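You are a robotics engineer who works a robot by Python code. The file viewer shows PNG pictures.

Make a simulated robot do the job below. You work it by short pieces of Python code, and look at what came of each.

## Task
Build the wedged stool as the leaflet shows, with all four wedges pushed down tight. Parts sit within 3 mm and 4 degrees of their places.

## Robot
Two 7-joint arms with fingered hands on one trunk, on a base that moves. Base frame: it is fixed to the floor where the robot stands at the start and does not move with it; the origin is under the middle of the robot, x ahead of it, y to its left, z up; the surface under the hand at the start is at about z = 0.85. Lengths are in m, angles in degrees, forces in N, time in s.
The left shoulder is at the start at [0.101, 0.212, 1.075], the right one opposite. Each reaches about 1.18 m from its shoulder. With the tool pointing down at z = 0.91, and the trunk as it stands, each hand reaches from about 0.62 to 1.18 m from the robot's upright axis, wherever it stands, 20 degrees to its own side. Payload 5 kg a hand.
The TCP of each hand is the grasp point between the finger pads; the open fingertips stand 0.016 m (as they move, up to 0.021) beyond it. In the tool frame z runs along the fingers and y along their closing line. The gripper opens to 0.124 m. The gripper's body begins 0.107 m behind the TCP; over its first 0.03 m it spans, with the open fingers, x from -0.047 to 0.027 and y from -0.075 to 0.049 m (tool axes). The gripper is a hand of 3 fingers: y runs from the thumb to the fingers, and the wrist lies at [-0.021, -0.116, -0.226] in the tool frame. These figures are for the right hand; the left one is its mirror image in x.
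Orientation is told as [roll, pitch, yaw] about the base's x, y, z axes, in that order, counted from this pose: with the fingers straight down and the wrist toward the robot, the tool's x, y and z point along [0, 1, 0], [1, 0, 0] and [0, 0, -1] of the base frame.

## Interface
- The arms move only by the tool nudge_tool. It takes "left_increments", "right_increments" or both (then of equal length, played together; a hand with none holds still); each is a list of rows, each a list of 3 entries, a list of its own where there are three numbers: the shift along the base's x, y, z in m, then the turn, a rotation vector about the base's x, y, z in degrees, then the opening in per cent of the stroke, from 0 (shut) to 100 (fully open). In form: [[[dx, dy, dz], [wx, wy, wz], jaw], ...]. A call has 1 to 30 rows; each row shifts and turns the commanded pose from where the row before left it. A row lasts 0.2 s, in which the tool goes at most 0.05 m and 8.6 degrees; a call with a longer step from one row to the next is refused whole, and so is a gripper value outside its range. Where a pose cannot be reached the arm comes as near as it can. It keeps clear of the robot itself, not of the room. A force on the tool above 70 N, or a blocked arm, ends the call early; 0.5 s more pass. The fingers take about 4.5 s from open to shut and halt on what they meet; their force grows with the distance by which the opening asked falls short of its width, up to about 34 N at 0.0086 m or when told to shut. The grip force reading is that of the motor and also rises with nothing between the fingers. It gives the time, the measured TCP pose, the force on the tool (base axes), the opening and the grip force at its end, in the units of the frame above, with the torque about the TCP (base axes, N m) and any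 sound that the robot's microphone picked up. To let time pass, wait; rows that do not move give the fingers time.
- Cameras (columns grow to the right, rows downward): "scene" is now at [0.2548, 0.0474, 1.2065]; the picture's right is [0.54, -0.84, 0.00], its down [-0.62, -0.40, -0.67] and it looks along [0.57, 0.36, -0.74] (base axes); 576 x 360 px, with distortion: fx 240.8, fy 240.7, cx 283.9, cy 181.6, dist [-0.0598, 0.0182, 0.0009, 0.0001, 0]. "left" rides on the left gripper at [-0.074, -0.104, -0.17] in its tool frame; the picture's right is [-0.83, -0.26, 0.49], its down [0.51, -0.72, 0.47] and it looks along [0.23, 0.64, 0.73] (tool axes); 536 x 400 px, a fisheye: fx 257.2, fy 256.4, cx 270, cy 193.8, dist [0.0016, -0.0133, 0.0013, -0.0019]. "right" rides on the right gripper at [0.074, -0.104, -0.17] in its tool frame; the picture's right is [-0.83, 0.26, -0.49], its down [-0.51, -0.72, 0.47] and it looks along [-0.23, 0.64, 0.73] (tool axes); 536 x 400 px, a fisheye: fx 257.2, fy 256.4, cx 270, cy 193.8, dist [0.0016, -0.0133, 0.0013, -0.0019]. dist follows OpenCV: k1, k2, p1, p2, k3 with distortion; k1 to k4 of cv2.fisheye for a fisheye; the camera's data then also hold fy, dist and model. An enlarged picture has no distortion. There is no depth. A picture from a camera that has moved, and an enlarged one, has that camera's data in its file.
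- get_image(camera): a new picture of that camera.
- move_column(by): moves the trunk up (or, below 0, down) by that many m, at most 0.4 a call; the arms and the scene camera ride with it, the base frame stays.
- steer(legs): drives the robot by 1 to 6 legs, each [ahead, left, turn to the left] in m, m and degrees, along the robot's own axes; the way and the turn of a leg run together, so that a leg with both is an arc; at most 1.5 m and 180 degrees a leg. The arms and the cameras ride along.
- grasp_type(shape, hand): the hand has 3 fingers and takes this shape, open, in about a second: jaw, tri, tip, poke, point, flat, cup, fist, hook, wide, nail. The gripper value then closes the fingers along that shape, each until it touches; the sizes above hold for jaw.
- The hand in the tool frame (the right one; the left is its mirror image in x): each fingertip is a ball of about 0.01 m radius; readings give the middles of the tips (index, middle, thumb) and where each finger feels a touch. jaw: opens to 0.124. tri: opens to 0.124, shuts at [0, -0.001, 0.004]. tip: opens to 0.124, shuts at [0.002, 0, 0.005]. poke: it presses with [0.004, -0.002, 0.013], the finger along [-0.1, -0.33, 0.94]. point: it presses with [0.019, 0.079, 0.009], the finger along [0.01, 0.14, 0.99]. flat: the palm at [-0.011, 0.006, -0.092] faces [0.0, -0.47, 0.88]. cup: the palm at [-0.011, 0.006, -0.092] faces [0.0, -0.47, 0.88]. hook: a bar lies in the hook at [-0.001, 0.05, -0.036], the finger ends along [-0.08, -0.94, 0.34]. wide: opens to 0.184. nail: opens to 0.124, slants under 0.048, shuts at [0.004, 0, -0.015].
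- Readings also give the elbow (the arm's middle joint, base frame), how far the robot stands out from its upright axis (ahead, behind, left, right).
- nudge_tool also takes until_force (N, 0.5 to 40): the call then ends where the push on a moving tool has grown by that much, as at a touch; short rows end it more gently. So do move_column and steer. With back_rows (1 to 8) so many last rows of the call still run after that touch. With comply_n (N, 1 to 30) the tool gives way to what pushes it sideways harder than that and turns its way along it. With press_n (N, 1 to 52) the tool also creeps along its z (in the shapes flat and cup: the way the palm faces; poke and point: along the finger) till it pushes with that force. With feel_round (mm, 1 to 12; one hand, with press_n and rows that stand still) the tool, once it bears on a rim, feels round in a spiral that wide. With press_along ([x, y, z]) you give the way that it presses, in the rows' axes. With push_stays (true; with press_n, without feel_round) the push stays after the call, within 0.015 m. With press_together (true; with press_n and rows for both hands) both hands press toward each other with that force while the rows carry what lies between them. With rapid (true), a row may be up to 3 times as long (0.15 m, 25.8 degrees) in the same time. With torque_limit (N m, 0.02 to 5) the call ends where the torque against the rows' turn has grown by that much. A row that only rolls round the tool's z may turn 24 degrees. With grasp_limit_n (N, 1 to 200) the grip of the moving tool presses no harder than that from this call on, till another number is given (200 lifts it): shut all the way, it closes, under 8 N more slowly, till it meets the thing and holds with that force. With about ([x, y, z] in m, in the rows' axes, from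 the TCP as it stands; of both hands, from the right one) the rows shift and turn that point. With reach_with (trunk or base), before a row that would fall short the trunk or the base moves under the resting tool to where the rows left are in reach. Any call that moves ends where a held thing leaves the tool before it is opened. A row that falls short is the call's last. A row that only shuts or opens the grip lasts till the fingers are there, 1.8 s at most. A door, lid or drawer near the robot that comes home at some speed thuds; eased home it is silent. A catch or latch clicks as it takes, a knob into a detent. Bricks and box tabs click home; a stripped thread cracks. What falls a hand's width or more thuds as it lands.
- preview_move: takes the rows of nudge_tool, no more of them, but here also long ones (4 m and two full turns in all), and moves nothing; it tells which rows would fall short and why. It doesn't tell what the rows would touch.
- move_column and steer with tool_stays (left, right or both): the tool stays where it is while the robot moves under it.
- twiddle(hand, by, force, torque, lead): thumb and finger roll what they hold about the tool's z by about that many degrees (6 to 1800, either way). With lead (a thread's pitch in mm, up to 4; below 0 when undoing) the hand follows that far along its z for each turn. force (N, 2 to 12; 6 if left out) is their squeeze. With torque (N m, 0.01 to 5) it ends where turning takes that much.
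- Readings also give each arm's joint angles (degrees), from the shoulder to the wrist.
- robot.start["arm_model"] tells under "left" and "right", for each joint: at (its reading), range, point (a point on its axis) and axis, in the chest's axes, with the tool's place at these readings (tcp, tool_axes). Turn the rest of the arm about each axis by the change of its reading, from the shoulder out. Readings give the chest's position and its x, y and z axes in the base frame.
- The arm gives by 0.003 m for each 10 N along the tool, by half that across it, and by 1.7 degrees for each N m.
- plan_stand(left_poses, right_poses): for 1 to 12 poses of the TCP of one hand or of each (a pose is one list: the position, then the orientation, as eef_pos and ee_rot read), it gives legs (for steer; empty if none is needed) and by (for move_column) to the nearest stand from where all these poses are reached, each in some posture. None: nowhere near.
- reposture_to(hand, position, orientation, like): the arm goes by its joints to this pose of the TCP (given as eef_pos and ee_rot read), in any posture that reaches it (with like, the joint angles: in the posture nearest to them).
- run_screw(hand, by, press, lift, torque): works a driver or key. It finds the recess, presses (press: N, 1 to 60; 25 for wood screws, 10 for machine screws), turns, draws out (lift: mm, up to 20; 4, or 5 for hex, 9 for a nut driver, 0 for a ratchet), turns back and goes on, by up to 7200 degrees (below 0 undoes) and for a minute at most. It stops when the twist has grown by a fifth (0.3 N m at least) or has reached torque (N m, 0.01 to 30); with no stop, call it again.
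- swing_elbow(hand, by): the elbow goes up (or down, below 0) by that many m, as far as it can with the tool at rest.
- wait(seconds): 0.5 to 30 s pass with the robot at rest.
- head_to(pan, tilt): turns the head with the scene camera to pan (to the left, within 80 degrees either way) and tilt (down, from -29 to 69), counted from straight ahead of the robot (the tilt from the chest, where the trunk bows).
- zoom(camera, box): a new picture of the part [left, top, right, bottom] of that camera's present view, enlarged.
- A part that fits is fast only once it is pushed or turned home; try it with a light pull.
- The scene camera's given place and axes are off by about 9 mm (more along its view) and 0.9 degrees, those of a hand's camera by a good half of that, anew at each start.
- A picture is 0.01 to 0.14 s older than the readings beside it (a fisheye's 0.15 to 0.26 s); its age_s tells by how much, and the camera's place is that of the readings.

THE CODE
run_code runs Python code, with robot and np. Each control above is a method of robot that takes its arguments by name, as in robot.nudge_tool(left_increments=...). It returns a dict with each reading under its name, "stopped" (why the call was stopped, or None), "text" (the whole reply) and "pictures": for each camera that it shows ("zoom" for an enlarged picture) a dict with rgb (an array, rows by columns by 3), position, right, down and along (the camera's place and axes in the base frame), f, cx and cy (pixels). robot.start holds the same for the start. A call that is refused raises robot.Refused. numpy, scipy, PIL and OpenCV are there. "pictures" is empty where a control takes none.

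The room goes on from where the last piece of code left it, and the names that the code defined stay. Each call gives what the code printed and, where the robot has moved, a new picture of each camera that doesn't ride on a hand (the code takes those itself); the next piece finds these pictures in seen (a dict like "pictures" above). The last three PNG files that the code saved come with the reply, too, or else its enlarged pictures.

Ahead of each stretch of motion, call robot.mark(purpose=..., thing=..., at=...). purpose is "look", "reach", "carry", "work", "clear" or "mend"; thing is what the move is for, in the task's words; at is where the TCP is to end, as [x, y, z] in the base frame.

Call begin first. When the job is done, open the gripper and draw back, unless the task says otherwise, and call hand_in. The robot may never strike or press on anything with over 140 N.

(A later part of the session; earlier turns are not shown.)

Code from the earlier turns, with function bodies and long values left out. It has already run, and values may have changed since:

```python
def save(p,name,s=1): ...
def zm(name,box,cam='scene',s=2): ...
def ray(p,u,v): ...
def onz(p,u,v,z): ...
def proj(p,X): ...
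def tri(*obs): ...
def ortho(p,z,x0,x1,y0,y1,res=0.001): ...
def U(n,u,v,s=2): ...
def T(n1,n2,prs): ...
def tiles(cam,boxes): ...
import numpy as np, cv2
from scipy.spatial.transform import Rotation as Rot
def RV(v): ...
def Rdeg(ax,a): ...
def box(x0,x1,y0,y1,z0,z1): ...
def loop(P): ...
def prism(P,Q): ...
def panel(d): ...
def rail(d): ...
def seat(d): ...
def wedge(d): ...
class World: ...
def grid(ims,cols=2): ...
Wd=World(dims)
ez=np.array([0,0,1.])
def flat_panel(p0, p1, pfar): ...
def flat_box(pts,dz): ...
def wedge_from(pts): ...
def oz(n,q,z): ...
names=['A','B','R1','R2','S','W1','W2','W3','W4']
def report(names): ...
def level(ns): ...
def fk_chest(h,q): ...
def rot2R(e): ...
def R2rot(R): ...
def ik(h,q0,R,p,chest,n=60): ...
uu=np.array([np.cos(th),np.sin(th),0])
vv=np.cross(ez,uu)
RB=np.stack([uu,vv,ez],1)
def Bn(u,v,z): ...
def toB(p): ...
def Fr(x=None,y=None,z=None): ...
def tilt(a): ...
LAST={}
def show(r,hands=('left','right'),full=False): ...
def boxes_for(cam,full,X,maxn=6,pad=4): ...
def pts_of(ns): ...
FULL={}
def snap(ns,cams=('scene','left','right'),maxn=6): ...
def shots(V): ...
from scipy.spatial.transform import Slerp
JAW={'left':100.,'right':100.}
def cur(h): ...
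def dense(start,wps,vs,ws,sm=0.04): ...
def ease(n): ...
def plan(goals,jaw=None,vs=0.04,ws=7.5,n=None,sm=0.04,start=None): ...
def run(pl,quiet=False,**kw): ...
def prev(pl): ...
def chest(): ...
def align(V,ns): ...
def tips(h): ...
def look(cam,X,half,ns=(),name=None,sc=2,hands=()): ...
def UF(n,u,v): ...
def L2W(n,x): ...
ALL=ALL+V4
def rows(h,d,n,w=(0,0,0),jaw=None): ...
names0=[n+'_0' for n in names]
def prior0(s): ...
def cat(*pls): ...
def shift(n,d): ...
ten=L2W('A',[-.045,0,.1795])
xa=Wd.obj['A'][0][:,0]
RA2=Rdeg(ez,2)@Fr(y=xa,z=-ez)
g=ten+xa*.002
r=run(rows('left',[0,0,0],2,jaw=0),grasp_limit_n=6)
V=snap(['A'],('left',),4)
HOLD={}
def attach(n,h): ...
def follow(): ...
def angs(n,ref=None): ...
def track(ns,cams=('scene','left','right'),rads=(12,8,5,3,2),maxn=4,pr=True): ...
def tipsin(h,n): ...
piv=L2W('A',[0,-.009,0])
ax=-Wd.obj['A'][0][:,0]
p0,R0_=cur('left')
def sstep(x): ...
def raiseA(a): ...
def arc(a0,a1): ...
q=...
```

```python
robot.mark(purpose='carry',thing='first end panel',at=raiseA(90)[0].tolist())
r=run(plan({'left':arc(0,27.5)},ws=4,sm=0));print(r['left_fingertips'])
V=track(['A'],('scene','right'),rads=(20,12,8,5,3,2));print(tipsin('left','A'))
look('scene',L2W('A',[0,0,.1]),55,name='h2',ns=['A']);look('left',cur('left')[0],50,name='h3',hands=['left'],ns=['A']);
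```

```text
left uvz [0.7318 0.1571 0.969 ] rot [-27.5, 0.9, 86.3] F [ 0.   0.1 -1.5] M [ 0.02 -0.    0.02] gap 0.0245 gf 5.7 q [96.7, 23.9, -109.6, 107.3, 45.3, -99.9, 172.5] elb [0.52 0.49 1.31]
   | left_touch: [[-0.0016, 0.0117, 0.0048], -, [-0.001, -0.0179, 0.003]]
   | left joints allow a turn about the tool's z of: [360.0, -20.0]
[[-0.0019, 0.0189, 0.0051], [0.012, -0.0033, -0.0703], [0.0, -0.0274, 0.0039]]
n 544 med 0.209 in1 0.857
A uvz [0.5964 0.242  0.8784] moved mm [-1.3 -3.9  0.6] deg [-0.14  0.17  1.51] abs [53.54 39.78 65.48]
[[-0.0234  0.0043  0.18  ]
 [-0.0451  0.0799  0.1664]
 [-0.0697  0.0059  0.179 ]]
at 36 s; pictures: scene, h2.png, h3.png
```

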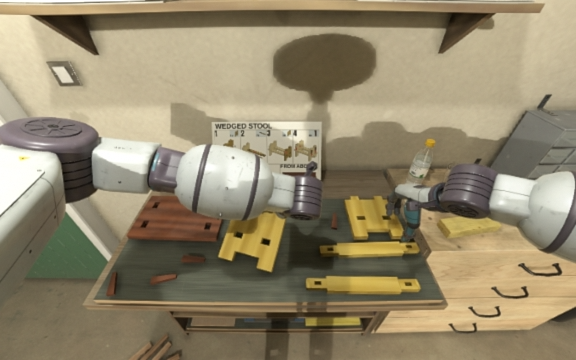

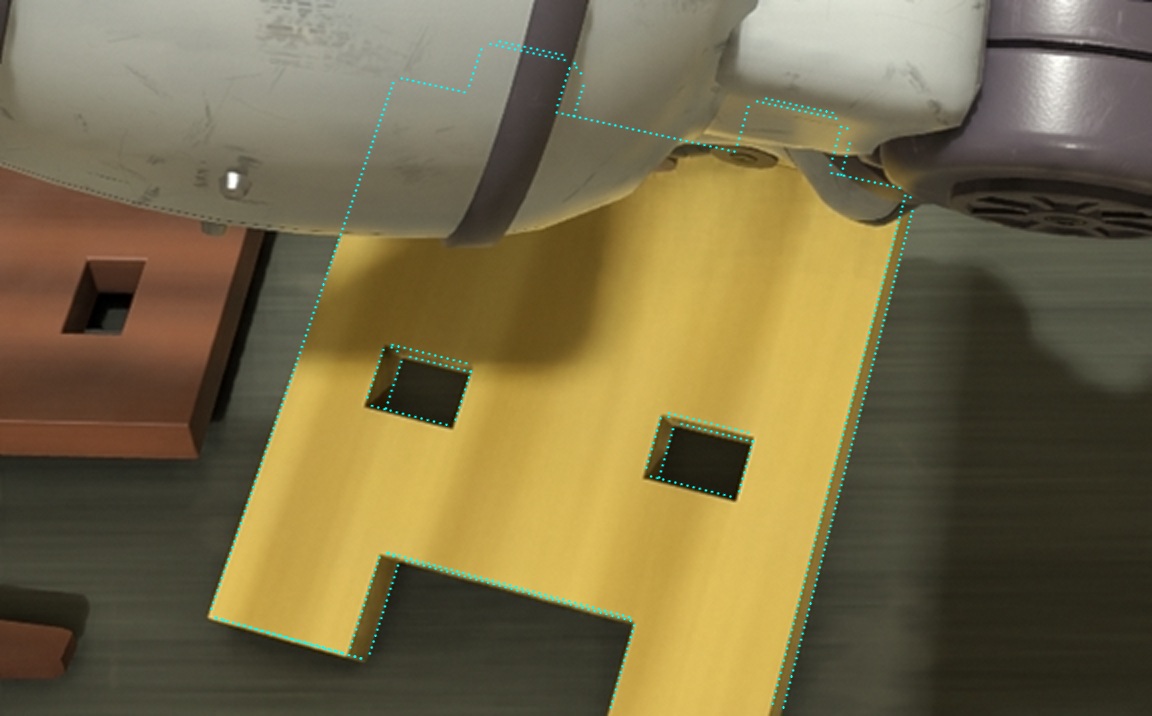

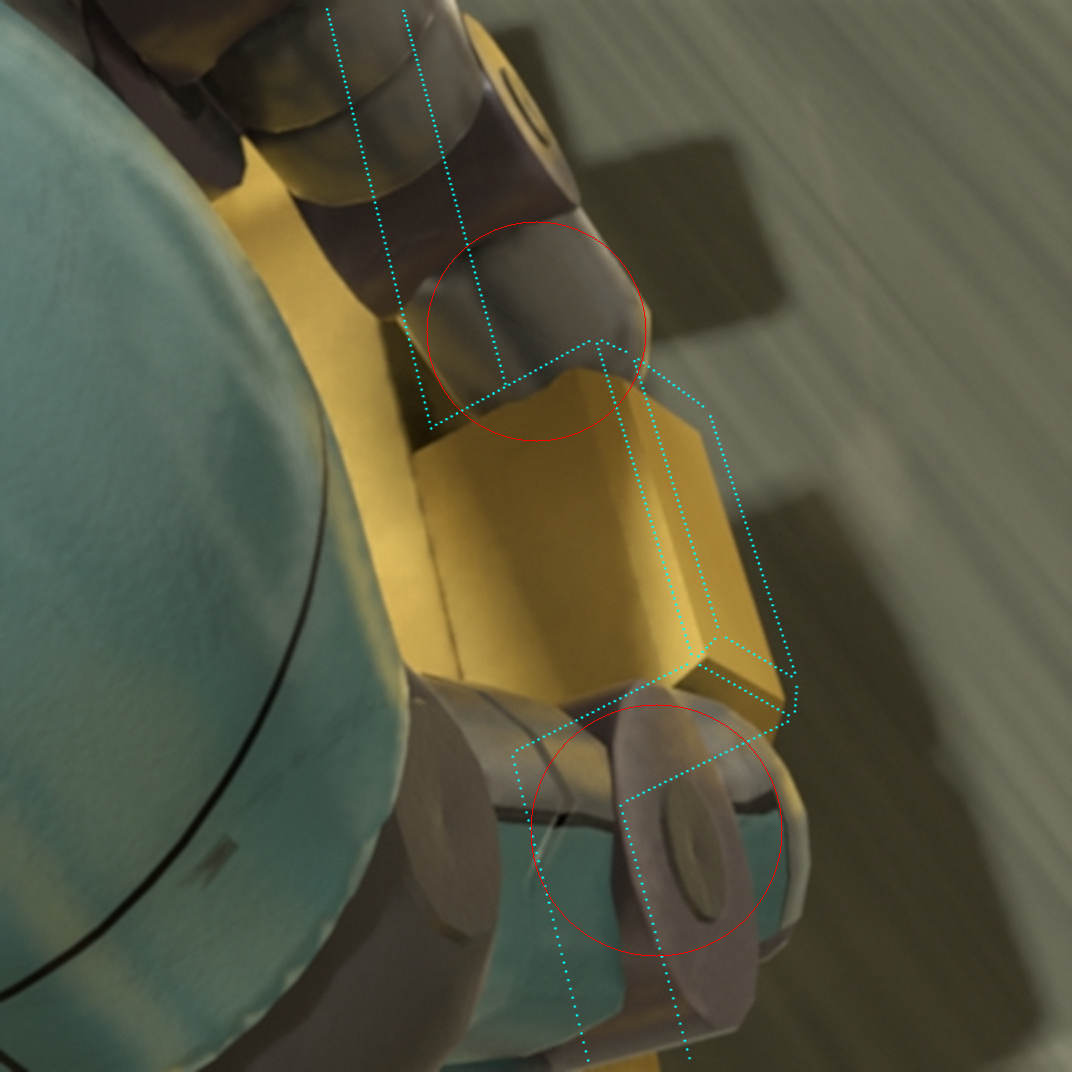

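```python
pl=plan({'left':arc(27.5,90)},ws=4.8,sm=0)
t=robot.preview_move(**pl)['text'];print(len(pl['left_increments']),t)
if 'every row' in t:
    r=run(pl);print(r['left_fingertips'])
    V=track(['A'],('scene','right'),rads=(20,12,8,5,3,2));print(tipsin('left','A'))
    look('scene',L2W('A',[0,0,.1]),65,name='h2',ns=['A']);look('left',cur('left')[0],50,name='h3',hands=['left'],ns=['A']);look('right',L2W('A',[0,0,.1]),80,name='h1',ns=['A']);
```

```text
24 every row is in reach
left fingertips at the last pose, as now bent (base frame): [[0.537, 0.332, 1.05], [0.499, 0.401, 1.037], [0.491, 0.323, 1.05]]
left uvz [0.5746 0.2163 1.0506] rot [-89.7, 2.6, 11.8] F [1.3 0.5 2.9] M [-0.   -0.01  0.03] gap 0.0244 gf 6.0 q [19.8, 60.0, -39.0, 120.4, -9.2, 9.3, 150.3] elb [0.14 0.74 1.11]
   | left_touch: [[-0.0023, 0.0118, 0.0051], -, [-0.001, -0.0182, 0.004]]
   | left joints allow a turn about the tool's z of: [360.0, -30.0]
[[-0.0026, 0.0193, 0.0054], [0.012, -0.0033, -0.0703], [-0.0008, -0.0269, 0.0044]]
n 191 med 0.616 in1 0.717
A uvz [0.6147 0.2087 0.8717] moved mm [2.9 0.6 0.7] deg [-0.   -0.79 -0.14] abs [ 0.44  0.79 -0.16]
[[-0.0233  0.0033  0.1803]
 [-0.0459  0.0792  0.1662]
 [-0.0696  0.0047  0.1799]]
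at 41 s; pictures: scene, h2.png, h3.png, h1.png
```

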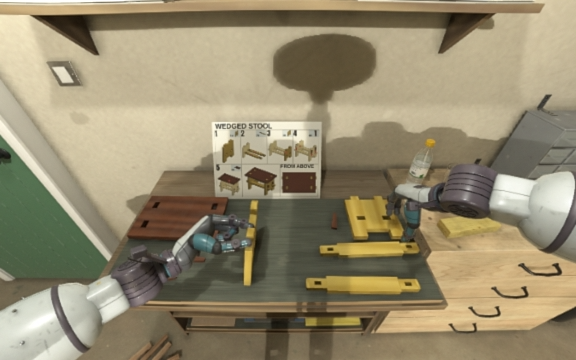

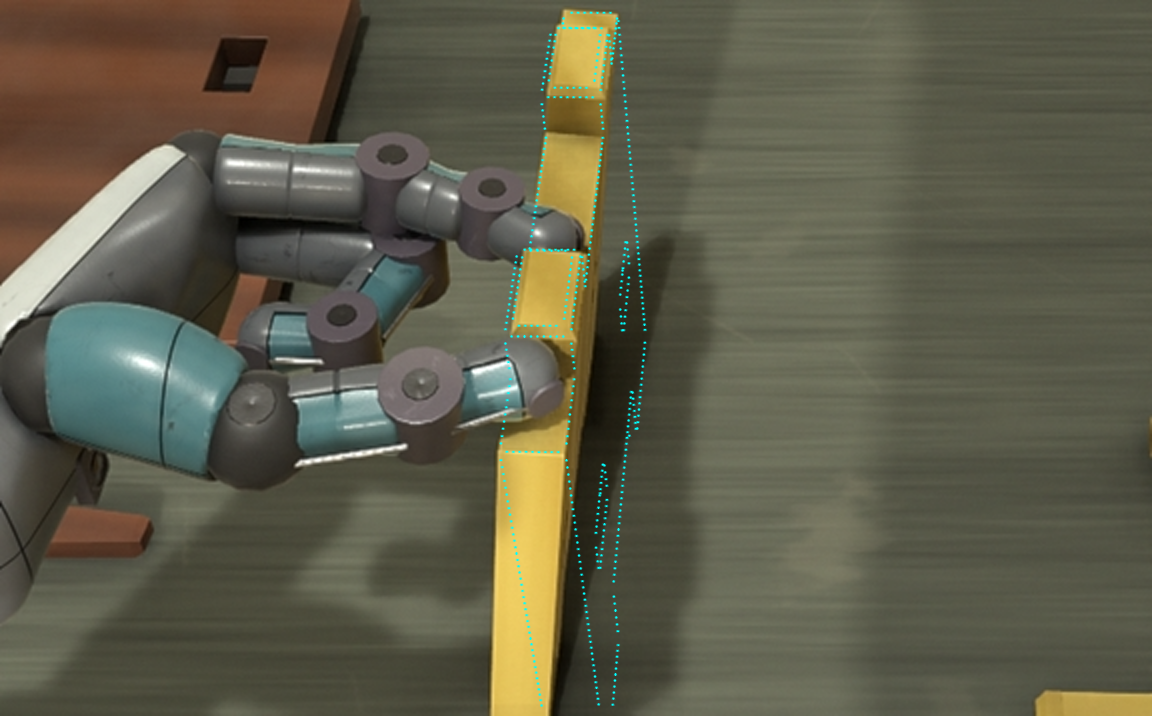

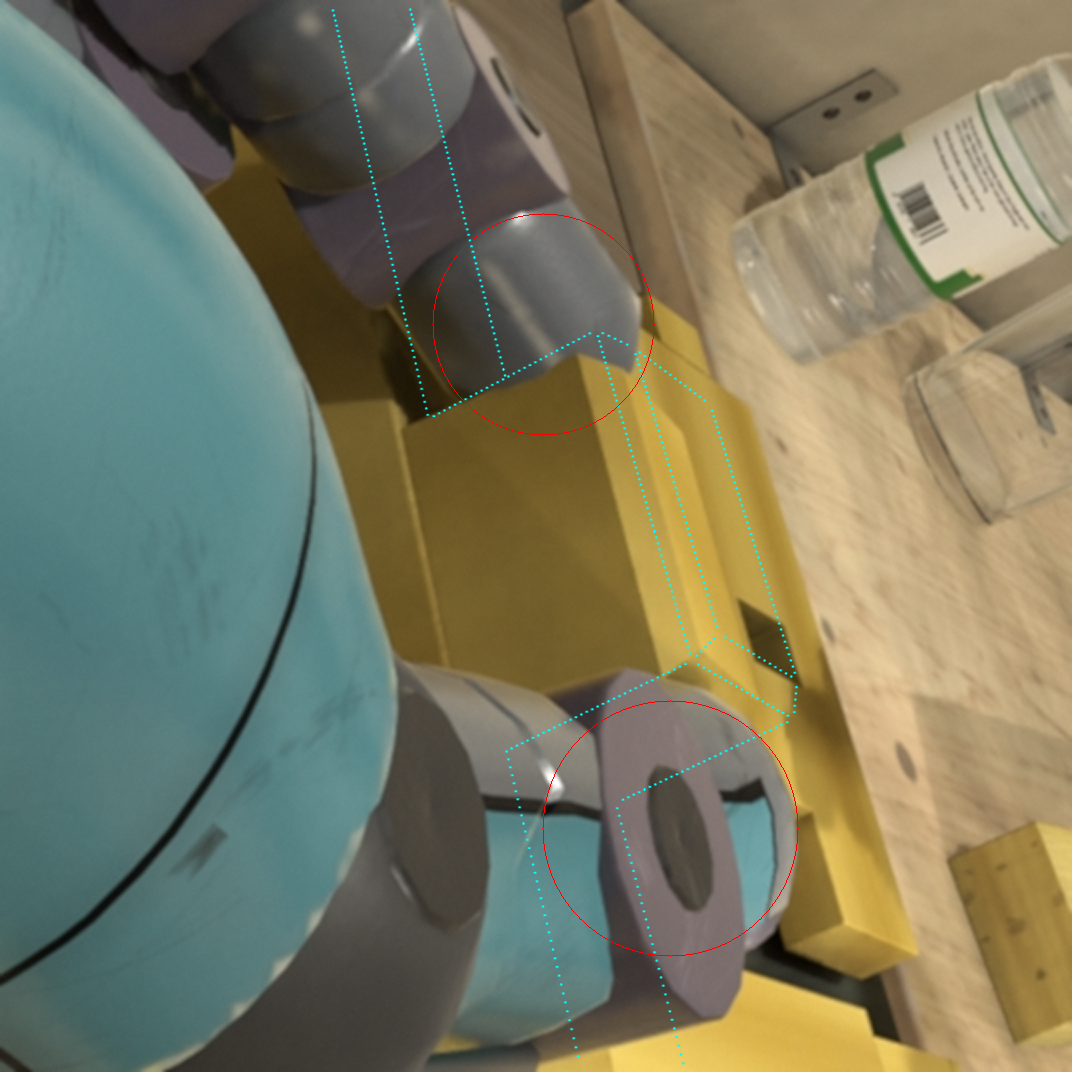

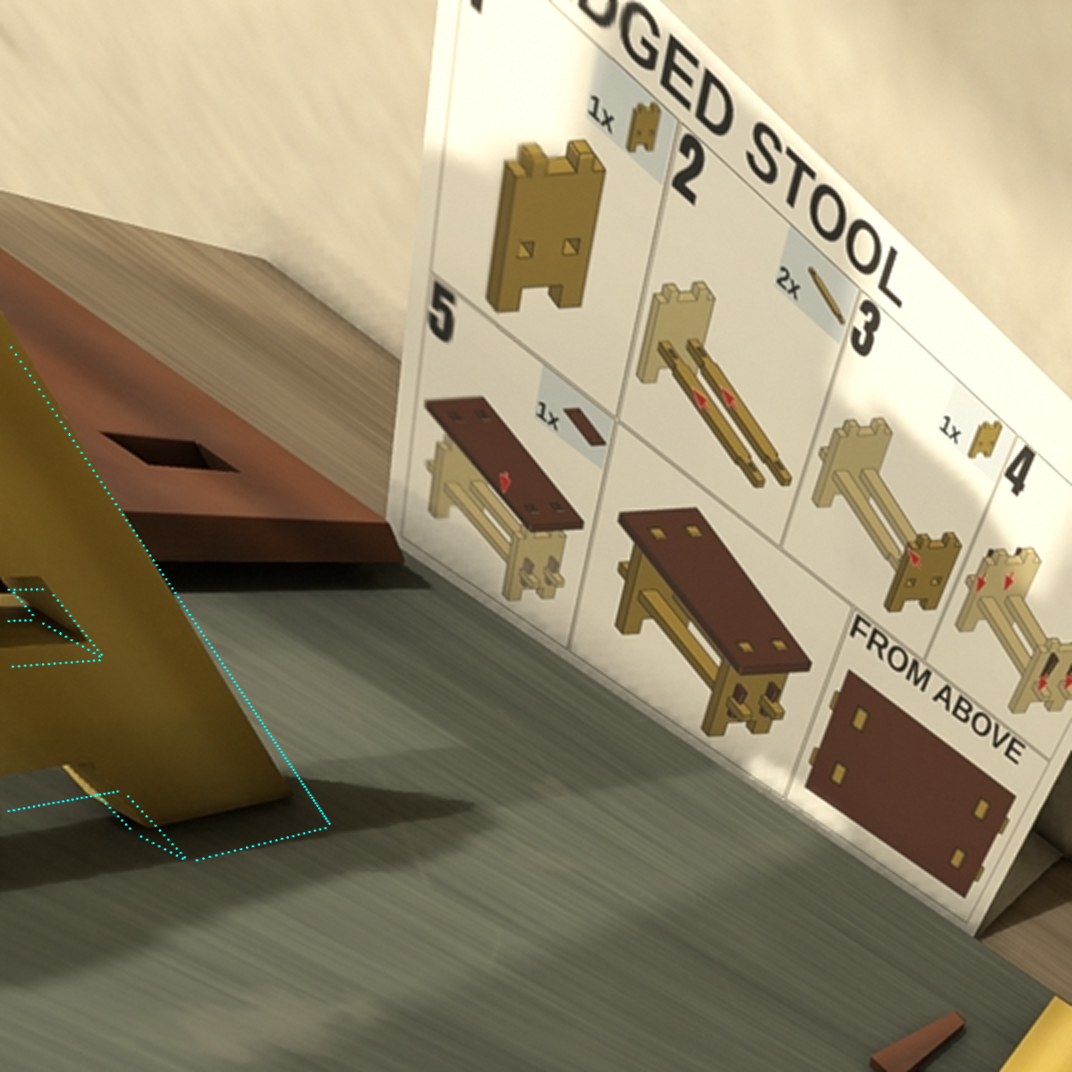

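```python
def rotate(n,axis,a,c): R,t=Wd.obj[n];M=Rdeg(axis,a);Wd.obj[n]=(M@R,c+M@(t-c))
def score(V,n,rad=2):
    M=[m for p in V for m in [Wd.match(p,n,names,rad)] if m]
    if not M: return 0
    r=Wd.resid(M);w=np.concatenate([m[6] for m in M]);return float((w*np.exp(-0.5*(r/1.0)**2)).sum())
def multifit(V,n,inits,rads=(12,8,5,3,2),axes=range(6)):
    best=None
    for P in inits:
        Wd.obj[n]=P
        try: Wd.fit([(V,names)],[('obj',n,tuple(axes))],rads=rads,verbose=False)
        except Exception as e: continue
        s=score(V,n)
        if best is None or s>best[0]: best=(s,Wd.obj[n])
    Wd.obj[n]=best[1];print(n,'score',round(best[0],1),'uvz',toB(Wd.obj[n][1]),'abs',angs(n))
def rots(n,axis,As,c): R,t=Wd.obj[n];return [(Rdeg(axis,a)@R,c+Rdeg(axis,a)@(t-c)) for a in As]
V=snap(['A'],('scene','right','left'),4)
multifit([p for p in V if p['cam']!='left'],'A',rots('A',uu,[4,6,8,10],L2W('A',[0,0,.18])))
print(toB(L2W('A',[[-.085,-.009,0],[.085,-.009,0],[0,0,.18]])))
look('scene',L2W('A',[0,0,.1]),75,name='h2',ns=['A']);save(FULL['left'],'h3.png',2)
```

```text
A score 235.5 uvz [0.6198 0.2286 0.8697] abs [ 6.97  0.06 -0.28]
[[0.5348 0.2201 0.8687]
 [0.7048 0.2193 0.8685]
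 [0.62   0.2068 1.0484]]
at 41 s; pictures: h2.png, h3.png
```

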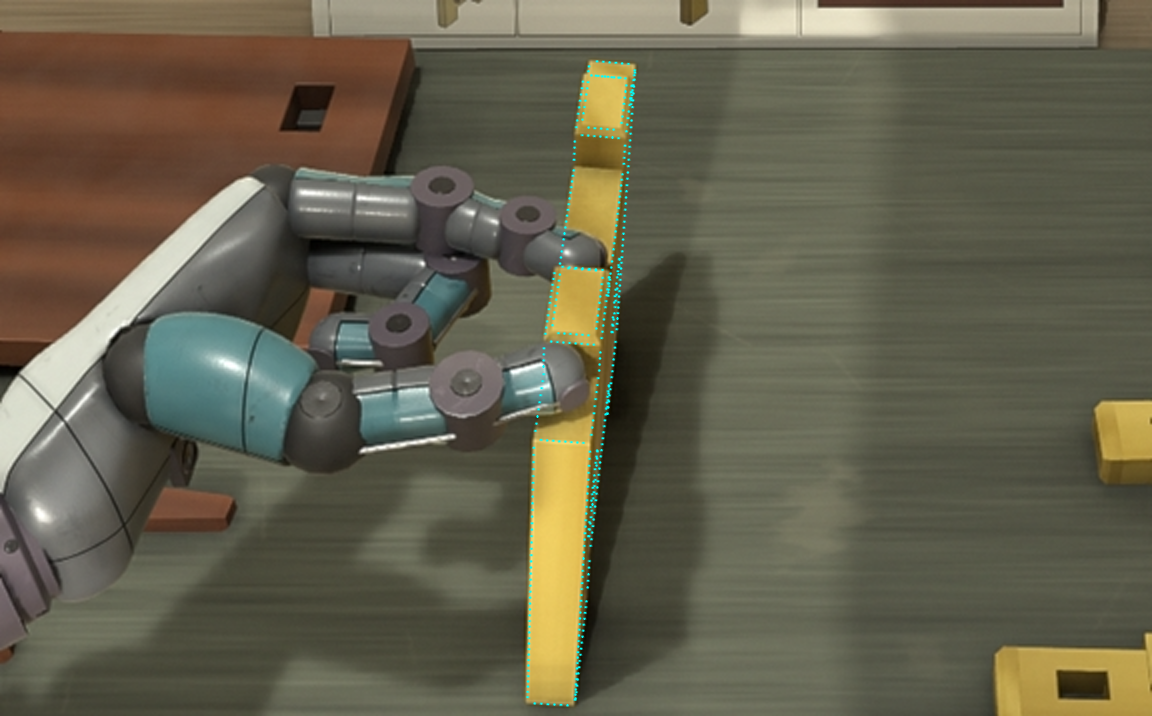

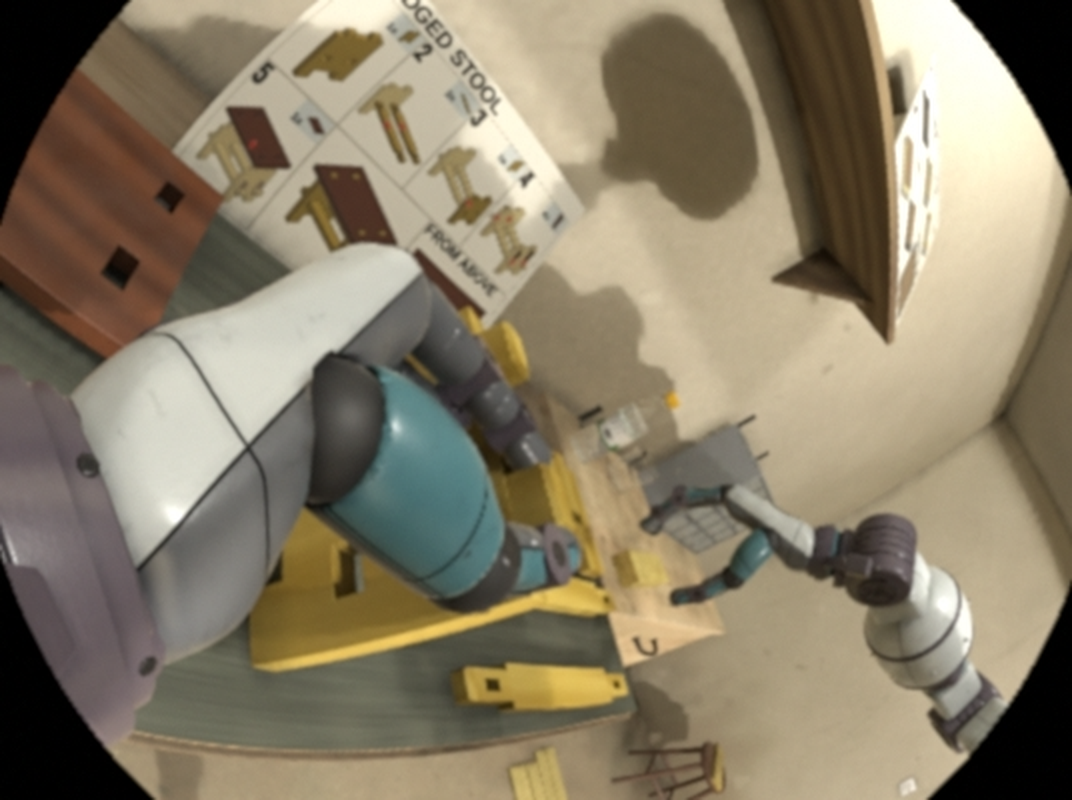

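```python
robot.mark(purpose='carry',thing='first end panel',at=(cur('left')[0]+Bn(0,.0215,.0003)).tolist())
r=run(rows('left',Bn(0,.0215,.0004),5,w=-3.5*uu))
del HOLD['A'];rotate('A',uu,-6.97,L2W('A',[0,-.009,0]))
V=track(['A'],('scene','right'));print(tipsin('left','A'))
look('scene',L2W('A',[0,0,.1]),75,name='h2',ns=['A']);
RG=Rdeg(vv,-15)@Fr(y=-vv,z=-ez);print(toB(RG.T))
q=LAST['left_joint angles'];c,X,sl=dense(cur('left'),[(Bn(.6,.24,1.12),RG),(Bn(.62,.228,1.0),RG),(Bn(.6,.15,1.0),RG)],.04,7.5)
for s in np.linspace(0,1,11):
    q,e,P=ik('left',q,sl(s).as_matrix(),X[int(s*400)],chest(),20);print(np.round(q),round(e,3),np.round(toB(P[3]),2),np.round(toB(P[5]),2))
```

```text
left uvz [0.5753 0.2367 1.0493] rot [-93.2, 2.5, 11.6] F [ 0.4  0.3 -0.2] M [ 0.    0.   -0.04] gap 0.0245 gf 6.7 q [15.2, 58.9, -33.8, 118.3, -6.7, 14.4, 148.9] elb [0.12 0.73 1.1 ]
   | left_touch: [[-0.0031, 0.0129, 0.0052], -, [-0.0013, -0.0179, 0.0035]]
   | left joints allow a turn about the tool's z of: [360.0, -20.0]
n 431 med 0.291 in1 0.856
A uvz [0.6197 0.2284 0.8706] moved mm [-0.1 -0.3  2. ] deg [ 0.41 -0.38 -0.11] abs [ 0.41 -0.33 -0.38]
[[-0.024   0.004   0.1809]
 [-0.0471  0.0788  0.1627]
 [-0.0703  0.0052  0.1813]]
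[[ 0.9659  0.      0.2588]
 [-0.     -1.      0.    ]
 [ 0.2588 -0.     -0.9659]]
[ 18.  61. -38. 118.   6.  15. 137.] 0.0 [0.13 0.74 1.12] [0.46 0.46 1.02]
[ 36.  67. -55. 116.   3.  20. 132.] 0.0 [0.18 0.76 1.18] [0.5  0.48 1.05]
[ 55.  69. -70. 115.  -6.  24. 133.] 0.0 [0.22 0.77 1.22] [0.53 0.49 1.1 ]
[ 72.  70. -83. 114. -19.  27. 135.] 0.0 [0.25 0.77 1.26] [0.56 0.48 1.14]
[ 85.  69. -92. 115. -32.  30. 137.] 0.0 [0.27 0.76 1.3 ] [0.58 0.47 1.19]
[ 96.  67. -99. 116. -45.  32. 139.] 0.0 [0.29 0.76 1.34] [0.59 0.45 1.24]
[ 104.   65. -103.  119.  -58.   36.  142.] 0.0 [0.31 0.75 1.36] [0.59 0.42 1.29]
[ 109.   62. -104.  122.  -72.   40.  144.] 0.0 [0.32 0.74 1.39] [0.58 0.38 1.32]
[ 108.   60. -104.  124.  -85.   43.  145.] 0.0 [0.34 0.73 1.38] [0.57 0.35 1.32]
[  98.   57. -102.  121.  -93.   39.  146.] 0.0 [0.36 0.71 1.34] [0.58 0.34 1.24]
[  90.   50.  -94.  121. -105.   43.  158.] 0.0 [0.4  0.67 1.29] [0.56 0.27 1.22]
at 42 s; pictures: scene, h2.png
```

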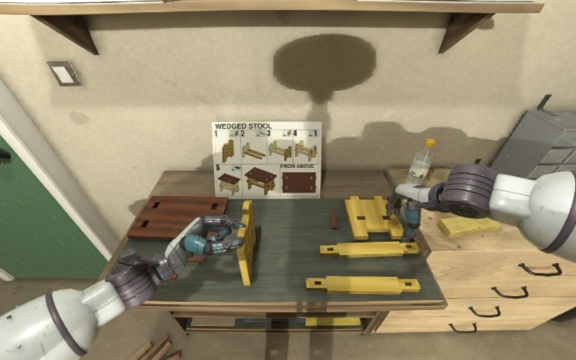

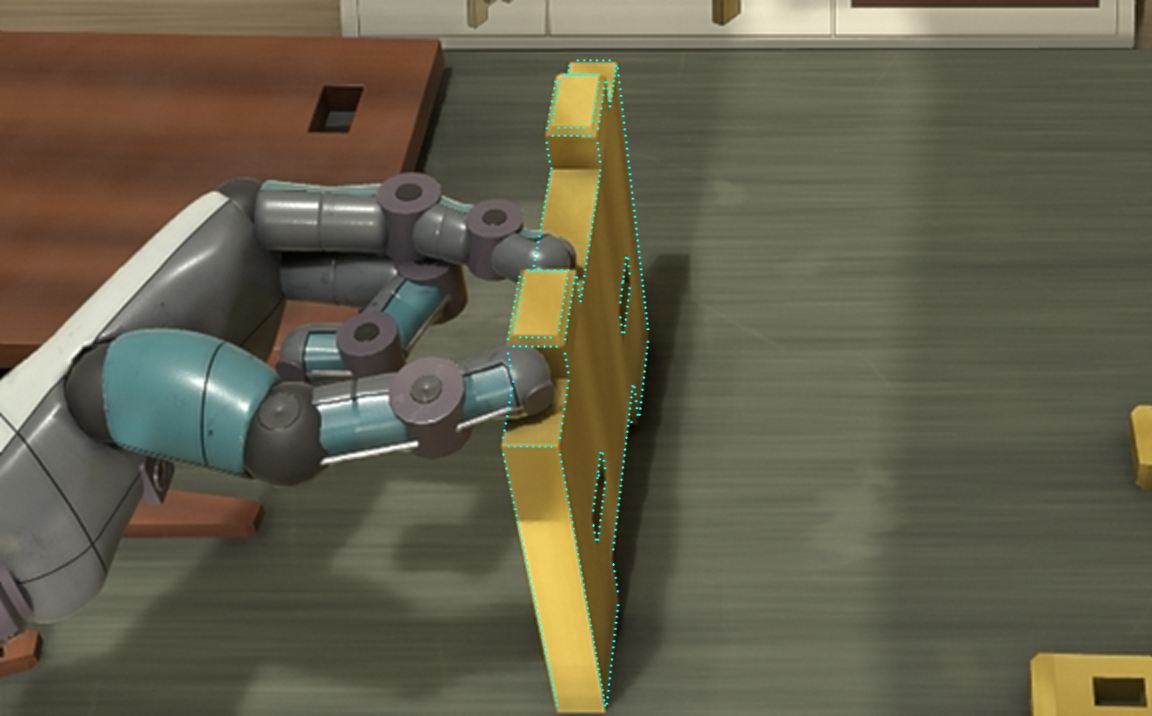

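```python
gA=L2W('A',[0,0,.134])
robot.mark(purpose='reach',thing='first end panel',at=gA.tolist())
r=run(cat(rows('left',[0,0,0],1,jaw=38),rows('left',Bn(0,0,.004),1,jaw=38),rows('left',Bn(0,.008,.012),1,jaw=38),rows('left',Bn(0,.03,.04),2,jaw=38)),quiet=True)
r=robot.grasp_type(shape='jaw',hand='left');LAST.update(r);JAW['left']=100
pl=plan({'left':[(Bn(.595,.24,1.125),Slerp([0,1],Rot.from_matrix([cur('left')[1],RG]))(.85).as_matrix()),(gA-RG[:,2]*.085,RG)]},jaw={'left':50})
t=robot.preview_move(**pl)['text'];print(len(pl['left_increments']),t)
if 'every row' in t:
    r=run(pl);print(r['left_fingertips'])
V=track(['A'],('scene','right'));V=track(['A'],('left',));print(tipsin('left','A'))
look('scene',L2W('A',[0,0,.15]),85,name='h2',ns=['A']);save(FULL['left'],'h3.png',1.5)
```

```text
20 every row is in reach
left fingertips at the last pose, as now bent (base frame): [[0.543, 0.282, 1.079], [0.566, 0.285, 1.085], [0.52, 0.421, 1.083]]
left uvz [0.5971 0.2264 1.0866] rot [14.6, -0.6, -77.7] F [-0.5 -0.8 -0.5] M [0.01 0.02 0.  ] gap 0.062 gf 0.1 q [73.9, 57.4, -64.7, 124.4, -94.5, 60.0, 146.6] elb [0.33 0.72 1.24]
   | left joints allow a turn about the tool's z of: [330.0, -20.0]
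[[-0.0081, 0.0396, 0.0049], [0.0159, 0.0396, 0.0053], [0.0001, -0.0419, 0.0041]]
n 405 med 0.262 in1 0.904
A uvz [0.6195 0.2283 0.8706] moved mm [-0.3 -0.1  0.1] deg [-0.44  0.17  0.01] abs [-0.03 -0.16 -0.38]
n 540 med 0.302 in1 0.852
A uvz [0.6197 0.2258 0.868 ] moved mm [ 0.3 -2.6 -2.7] deg [ 0.28 -0.06 -0.39] abs [ 0.26 -0.22 -0.77]
[[-0.0279 -0.0384  0.2125]
 [-0.0045 -0.0381  0.2181]
 [-0.0212  0.0432  0.2141]]
at 51 s; pictures: scene, h2.png, h3.png
```

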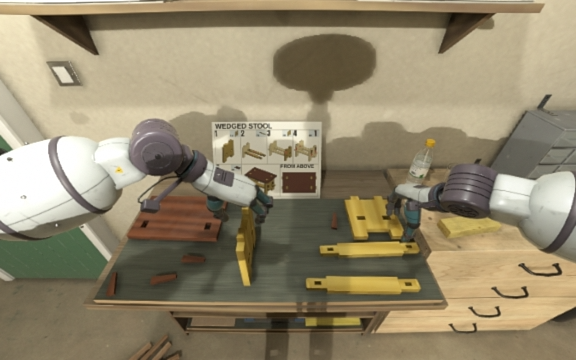

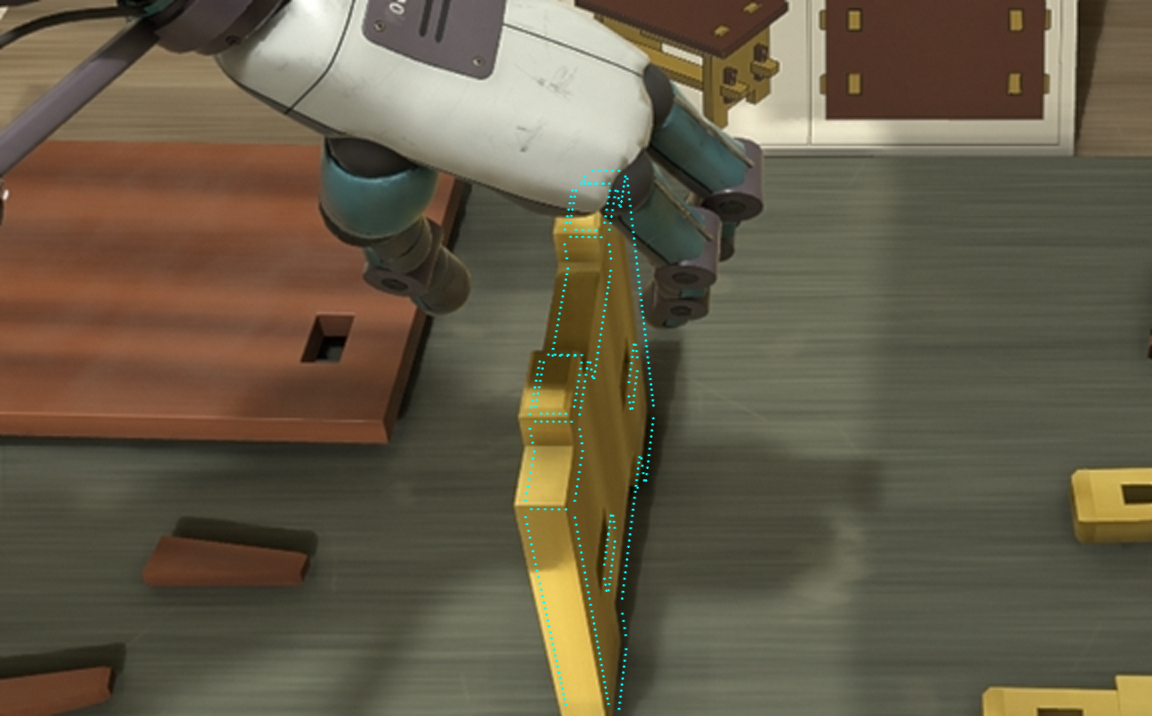

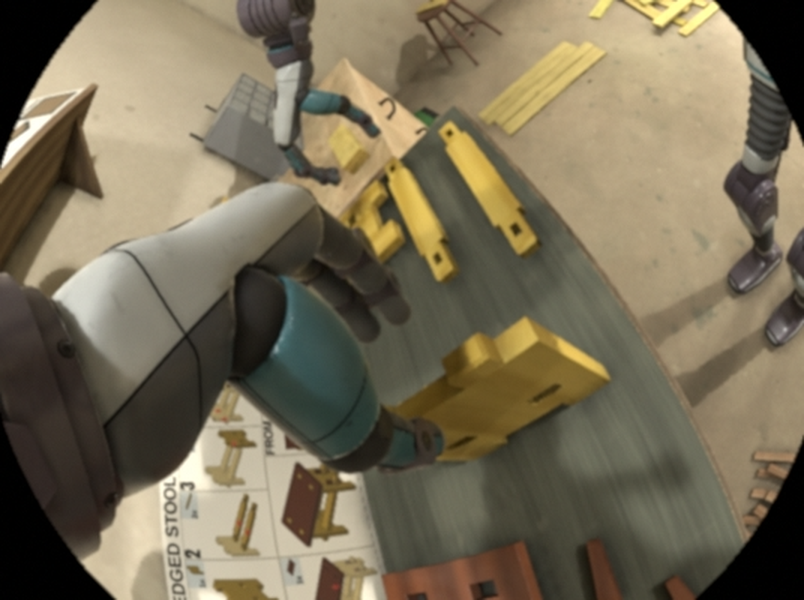

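```python
SETS=[(ALL,names0)]
stat=['B_0','R1_0','R2_0','W1_0','W2_0','W3_0','W4_0']
V=snap(names,maxn=9)
for n in ('A','S'): Wd.put(n+'_1',Wd.kind[n],*Wd.obj[n])
SETS.append((V,stat+['A_1','S_1']))
def recal(rads=(7,5,3,2)):
    ns=sorted({n for V,n_ in SETS for n in n_});sh=sorted({s for V,_ in SETS for s in shots(V)})
    Wd.fit(SETS,[('obj',n) for n in ns]+[('cam',c) for c in Wd.cam]+[('shot',s) for s in sh],rads=rads,prior=prior0)
    print(Wd.cam)
    for s in sh: print(s,np.round(Wd.shot[s]*1000,2))
recal()
for n in stat+['A_1','S_1']: Wd.obj[n[:-2]]=Wd.obj[n];print(n,toB(Wd.obj[n][1]))
```

```text
n 26733 med 0.189 in1 0.972
{'scene': array([-0.0031, -0.0005,  0.0093,  0.0021,  0.0006,  0.0041]), 'left': array([ 0.0008, -0.0035, -0.0018, -0.0108, -0.0062, -0.0013]), 'right': array([-0.0014,  0.0029,  0.009 , -0.0038, -0.0002,  0.004 ])}
('left', 0) [ 0.35 -0.35  0.6   1.7   1.51  2.13]
('left', 2) [-0.03 -0.04 -0.49  0.39  1.61  1.47]
('left', 3) [-0.5   0.17  1.08  0.64 -0.42  0.37]
('left', 4) [ 0.49  0.06 -0.52 -1.17 -0.26  0.01]
('left', 19) [-0.3   0.15 -0.67 -1.7  -2.52 -4.  ]
('right', 0) [-0.61 -0.42  0.22  1.17 -0.98  0.92]
('right', 2) [-0.16  0.09  0.22  0.17 -0.7   0.82]
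('right', 3) [ 0.61  0.03  0.03 -0.34  1.55 -1.3 ]
('right', 19) [ 0.15  0.32 -0.46 -1.05  0.13 -0.39]
('scene', 0) [-0.35  0.01  0.13  0.04  0.31 -0.45]
('scene', 1) [-0.05  0.1  -0.37 -0.17  0.43 -0.19]
('scene', 2) [ 0.11 -0.05  0.09  0.04 -0.16  0.22]
('scene', 3) [ 0.08 -0.09  0.11 -0.03 -0.24  0.21]
('scene', 19) [ 0.2   0.04  0.05  0.13 -0.33  0.23]
B_0 [ 0.6836 -0.1886  0.8869]
R1_0 [ 0.5286 -0.095   0.8787]
R2_0 [ 0.6445 -0.1452  0.8788]
W1_0 [0.6168 0.3652 0.8748]
W2_0 [0.5623 0.4362 0.875 ]
W3_0 [0.565  0.6307 0.8751]
W4_0 [ 0.804  -0.0559  0.8749]
A_1 [0.6189 0.2272 0.8704]
S_1 [0.7748 0.4869 0.8911]
at 51 s; pictures: 309_zoom.png, 310_zoom.png, 311_zoom.png
```

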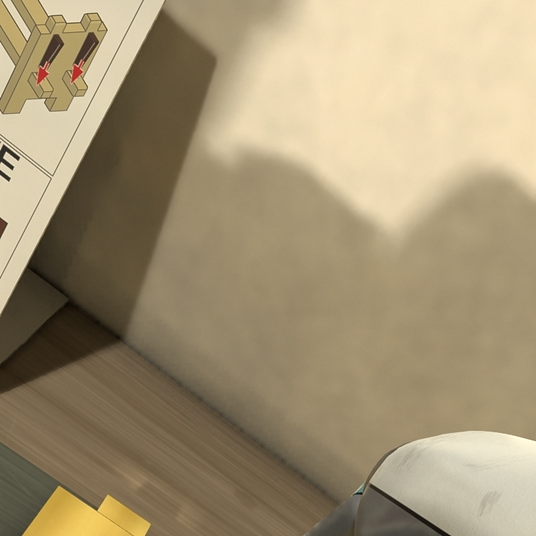

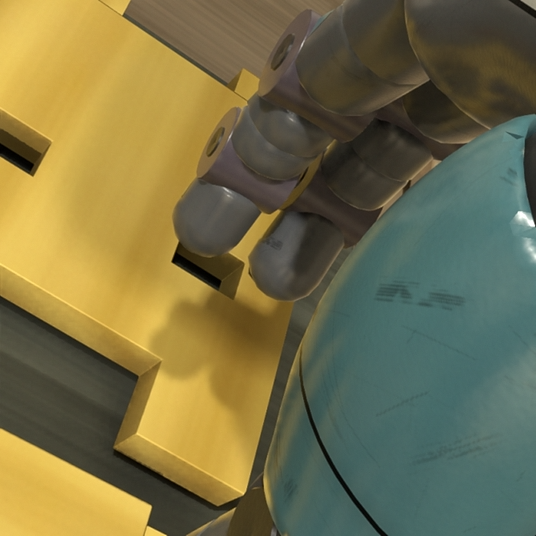

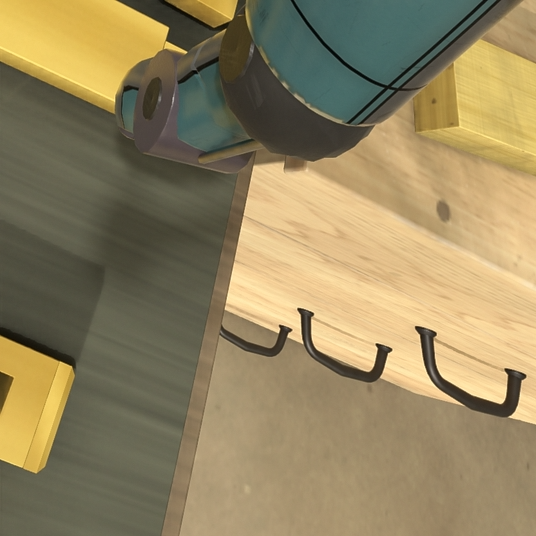

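```python
gA=Bn(.617,.2252,1.004)
r=run(plan({'left':[(gA,RG)]},vs=.025,jaw={'left':32}),quiet=True)
r=run(rows('left',[0,0,0],2,jaw=0),grasp_limit_n=28);print(r['left_fingertips'])
V=track(['A'],('scene','right'));print(tipsin('left','A'))
attach('A','left')
def tcp_for(n,R,t):
    h,Rr,tr=HOLD[n];Rh=R@Rr.T;return t-Rh@tr,Rh
tA=Bn(.60,.17,.870)
robot.mark(purpose='carry',thing='first end panel',at=tcp_for('A',RB,tA)[0].tolist())
if 0.012<r['left_finger_gap']<0.021:
    r=run(plan({'left':[(cur('left')[0]+ez*.012-vv*.005,None),tcp_for('A',RB,tA+ez*.012+vv*.005),tcp_for('A',RB,tA+ez*.006)]},vs=.018))
    V=track(['A'],('scene','right'));print(tipsin('left','A'))
look('scene',L2W('A',[0,0,.15]),85,name='h2',ns=['A']);save(robot.get_image(camera='left')['pictures']['left'],'h3.png',1.5)
```

```text
left uvz [0.6172 0.2252 1.0024] rot [15.3, 0.3, -77.7] F [-0.3 -0.   0.4] M [-0.01  0.01 -0.01] gap 0.0116 gf 28.2 q [68.8, 55.5, -68.4, 119.8, -100.5, 54.9, 142.6] elb [0.33 0.71 1.21]
   | left_mean force: [0.2, 0.18, 0.12]
   | left_touch: [[-0.0079, 0.0082, 0.0047], [0.0163, 0.009, 0.004], [-0.0003, -0.0097, 0.0038]]
   | right_mean force: [0.17, 0.09, -0.07]
   | left joints allow a turn about the tool's z of: [270.0, -20.0]
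[[-0.0078, 0.0153, 0.0051], [0.0164, 0.0163, 0.0039], [0.0003, -0.0168, 0.0033]]
n 321 med 0.199 in1 0.9
A uvz [0.6191 0.2274 0.8709] moved mm [0.1 0.3 0.4] deg [1.02 0.05 0.19] abs [ 0.99 -0.22 -0.18]
[[-0.0076 -0.0154  0.1248]
 [ 0.0155 -0.0162  0.1323]
 [-0.0003  0.0168  0.1282]]
at 54 s; pictures: scene, h2.png, h3.png
```

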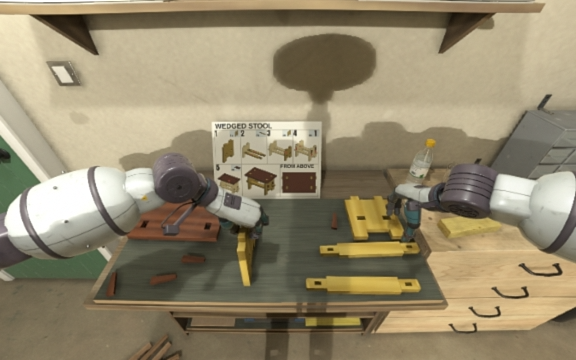

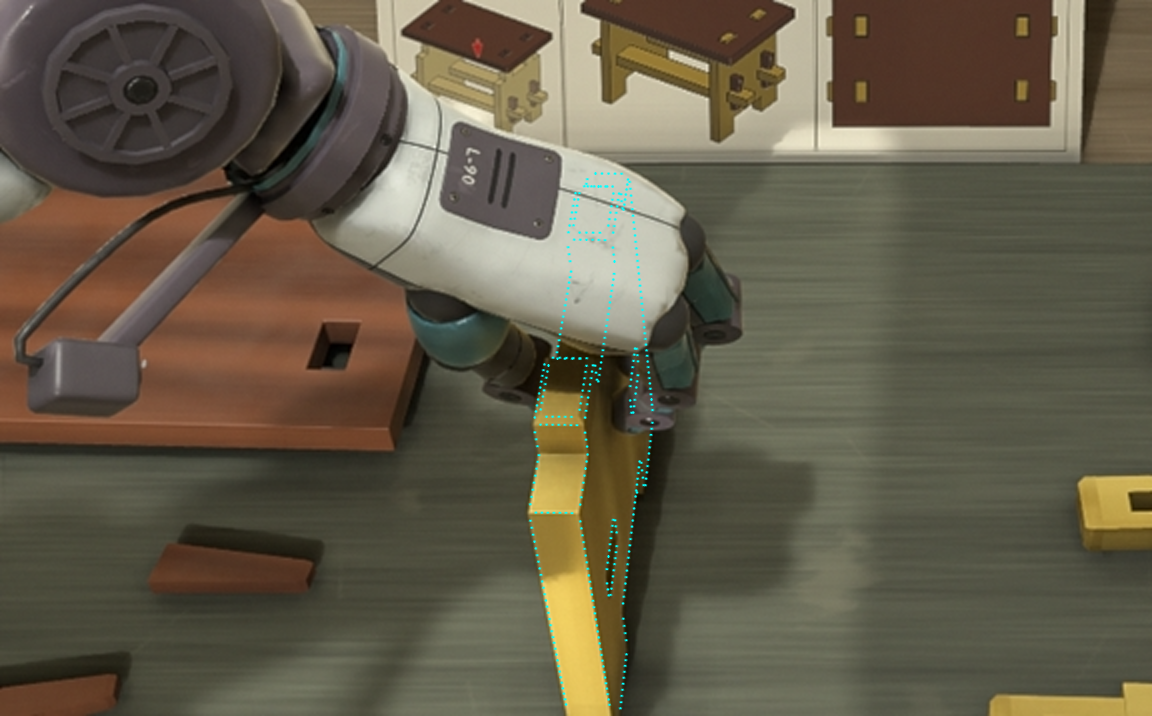

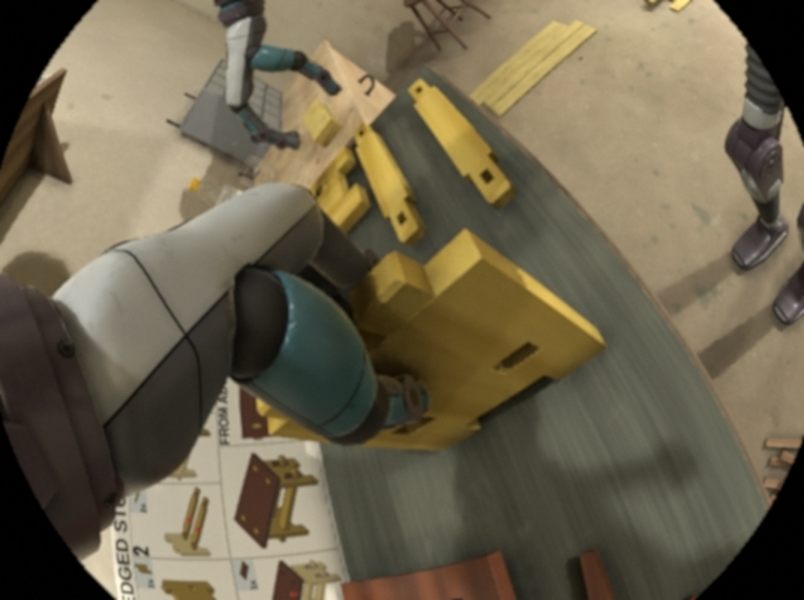

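```python
gR2=L2W('R2',[0,-.046,0]);RR2=Fr(y=Wd.obj['R2'][0][:,0],z=-ez);print(toB(gR2))
r=run(plan({'left':[(cur('left')[0]+ez*.012-vv*.005,None),tcp_for('A',RB,tA+ez*.012+vv*.005),tcp_for('A',RB,tA+ez*.005)],'right':[(gR2+ez*.05,RR2)]},vs=.018,jaw={'right':46}))
V=track(['A'],('scene','right'));print(tipsin('left','A'))
print(r['right_fingertips'])
prev(plan({'right':[(Bn(.645,-.1,.958),tilt(0)),(Bn(.645,.012,.958),tilt(0))]}))
V=snap(['R2','B'],('right',),6);Wd.fit([(V,names)],[('obj','R2',(0,1,5)),('obj','B',(0,1,5))],rads=(10,6,3,2));print(tipsin('right','R2'),tipsin('right','B'))
save(FULL['right'],'h3.png',1.5)
```

```text
[ 0.6456 -0.1912  0.8788]
left uvz [0.5979 0.1701 1.0078] rot [15.1, -0.8, -77.5] F [ 0.1 -0.5 -3.5] M [0.05 0.04 0.04] gap 0.0115 gf 28.0 q [68.5, 50.6, -68.6, 122.3, -106.5, 56.2, 151.1] elb [0.35 0.68 1.19]
right uvz [ 0.6473 -0.191   0.9283] rot [-0.1, -0.1, 13.8] F [-0.  -1.  -0.7] M [-0.05  0.02 -0.03] gap 0.0572 gf 0.0 q [78.6, 70.4, -91.4, 120.5, 35.9, -54.9, 67.2] elb [ 0.25 -0.53  1.28]
   | left_touch: [[-0.0081, 0.0093, 0.0045], [0.0157, 0.0083, 0.0047], [0.0007, -0.0092, 0.0033]]
   | left joints allow a turn about the tool's z of: [280.0, -50.0]
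   | right joints allow a turn about the tool's z of: [110.0, -220.0]
n 320 med 0.375 in1 0.703
A uvz [0.6002 0.1689 0.8768] moved mm [ 0.8 -0.9  0.6] deg [-0.11 -0.6   0.8 ] abs [-0.22 -0.61  0.82]
[[-0.0073 -0.0146  0.1243]
 [ 0.0158 -0.0158  0.1315]
 [ 0.0004  0.0174  0.1277]]
[[0.008, 0.0378, 0.0046], [-0.0157, 0.0381, 0.0043], [0.0, -0.04, 0.0028]]
8 rows: every row is in reach
right fingertips at the last pose, as now bent (base frame): [[0.663, 0.166, 0.953], [0.668, 0.143, 0.953], [0.588, 0.141, 0.955]]
n 752 med 0.663 in1 0.71
[[ 0.041  -0.0379  0.0449]
 [ 0.0414 -0.0616  0.0453]
 [-0.0368 -0.0461  0.0466]] [[ 0.005   0.0369  0.003 ]
 [-0.0186  0.0372  0.0039]
 [-0.005   0.0386 -0.0746]]
at 56 s; pictures: scene, h3.png
```

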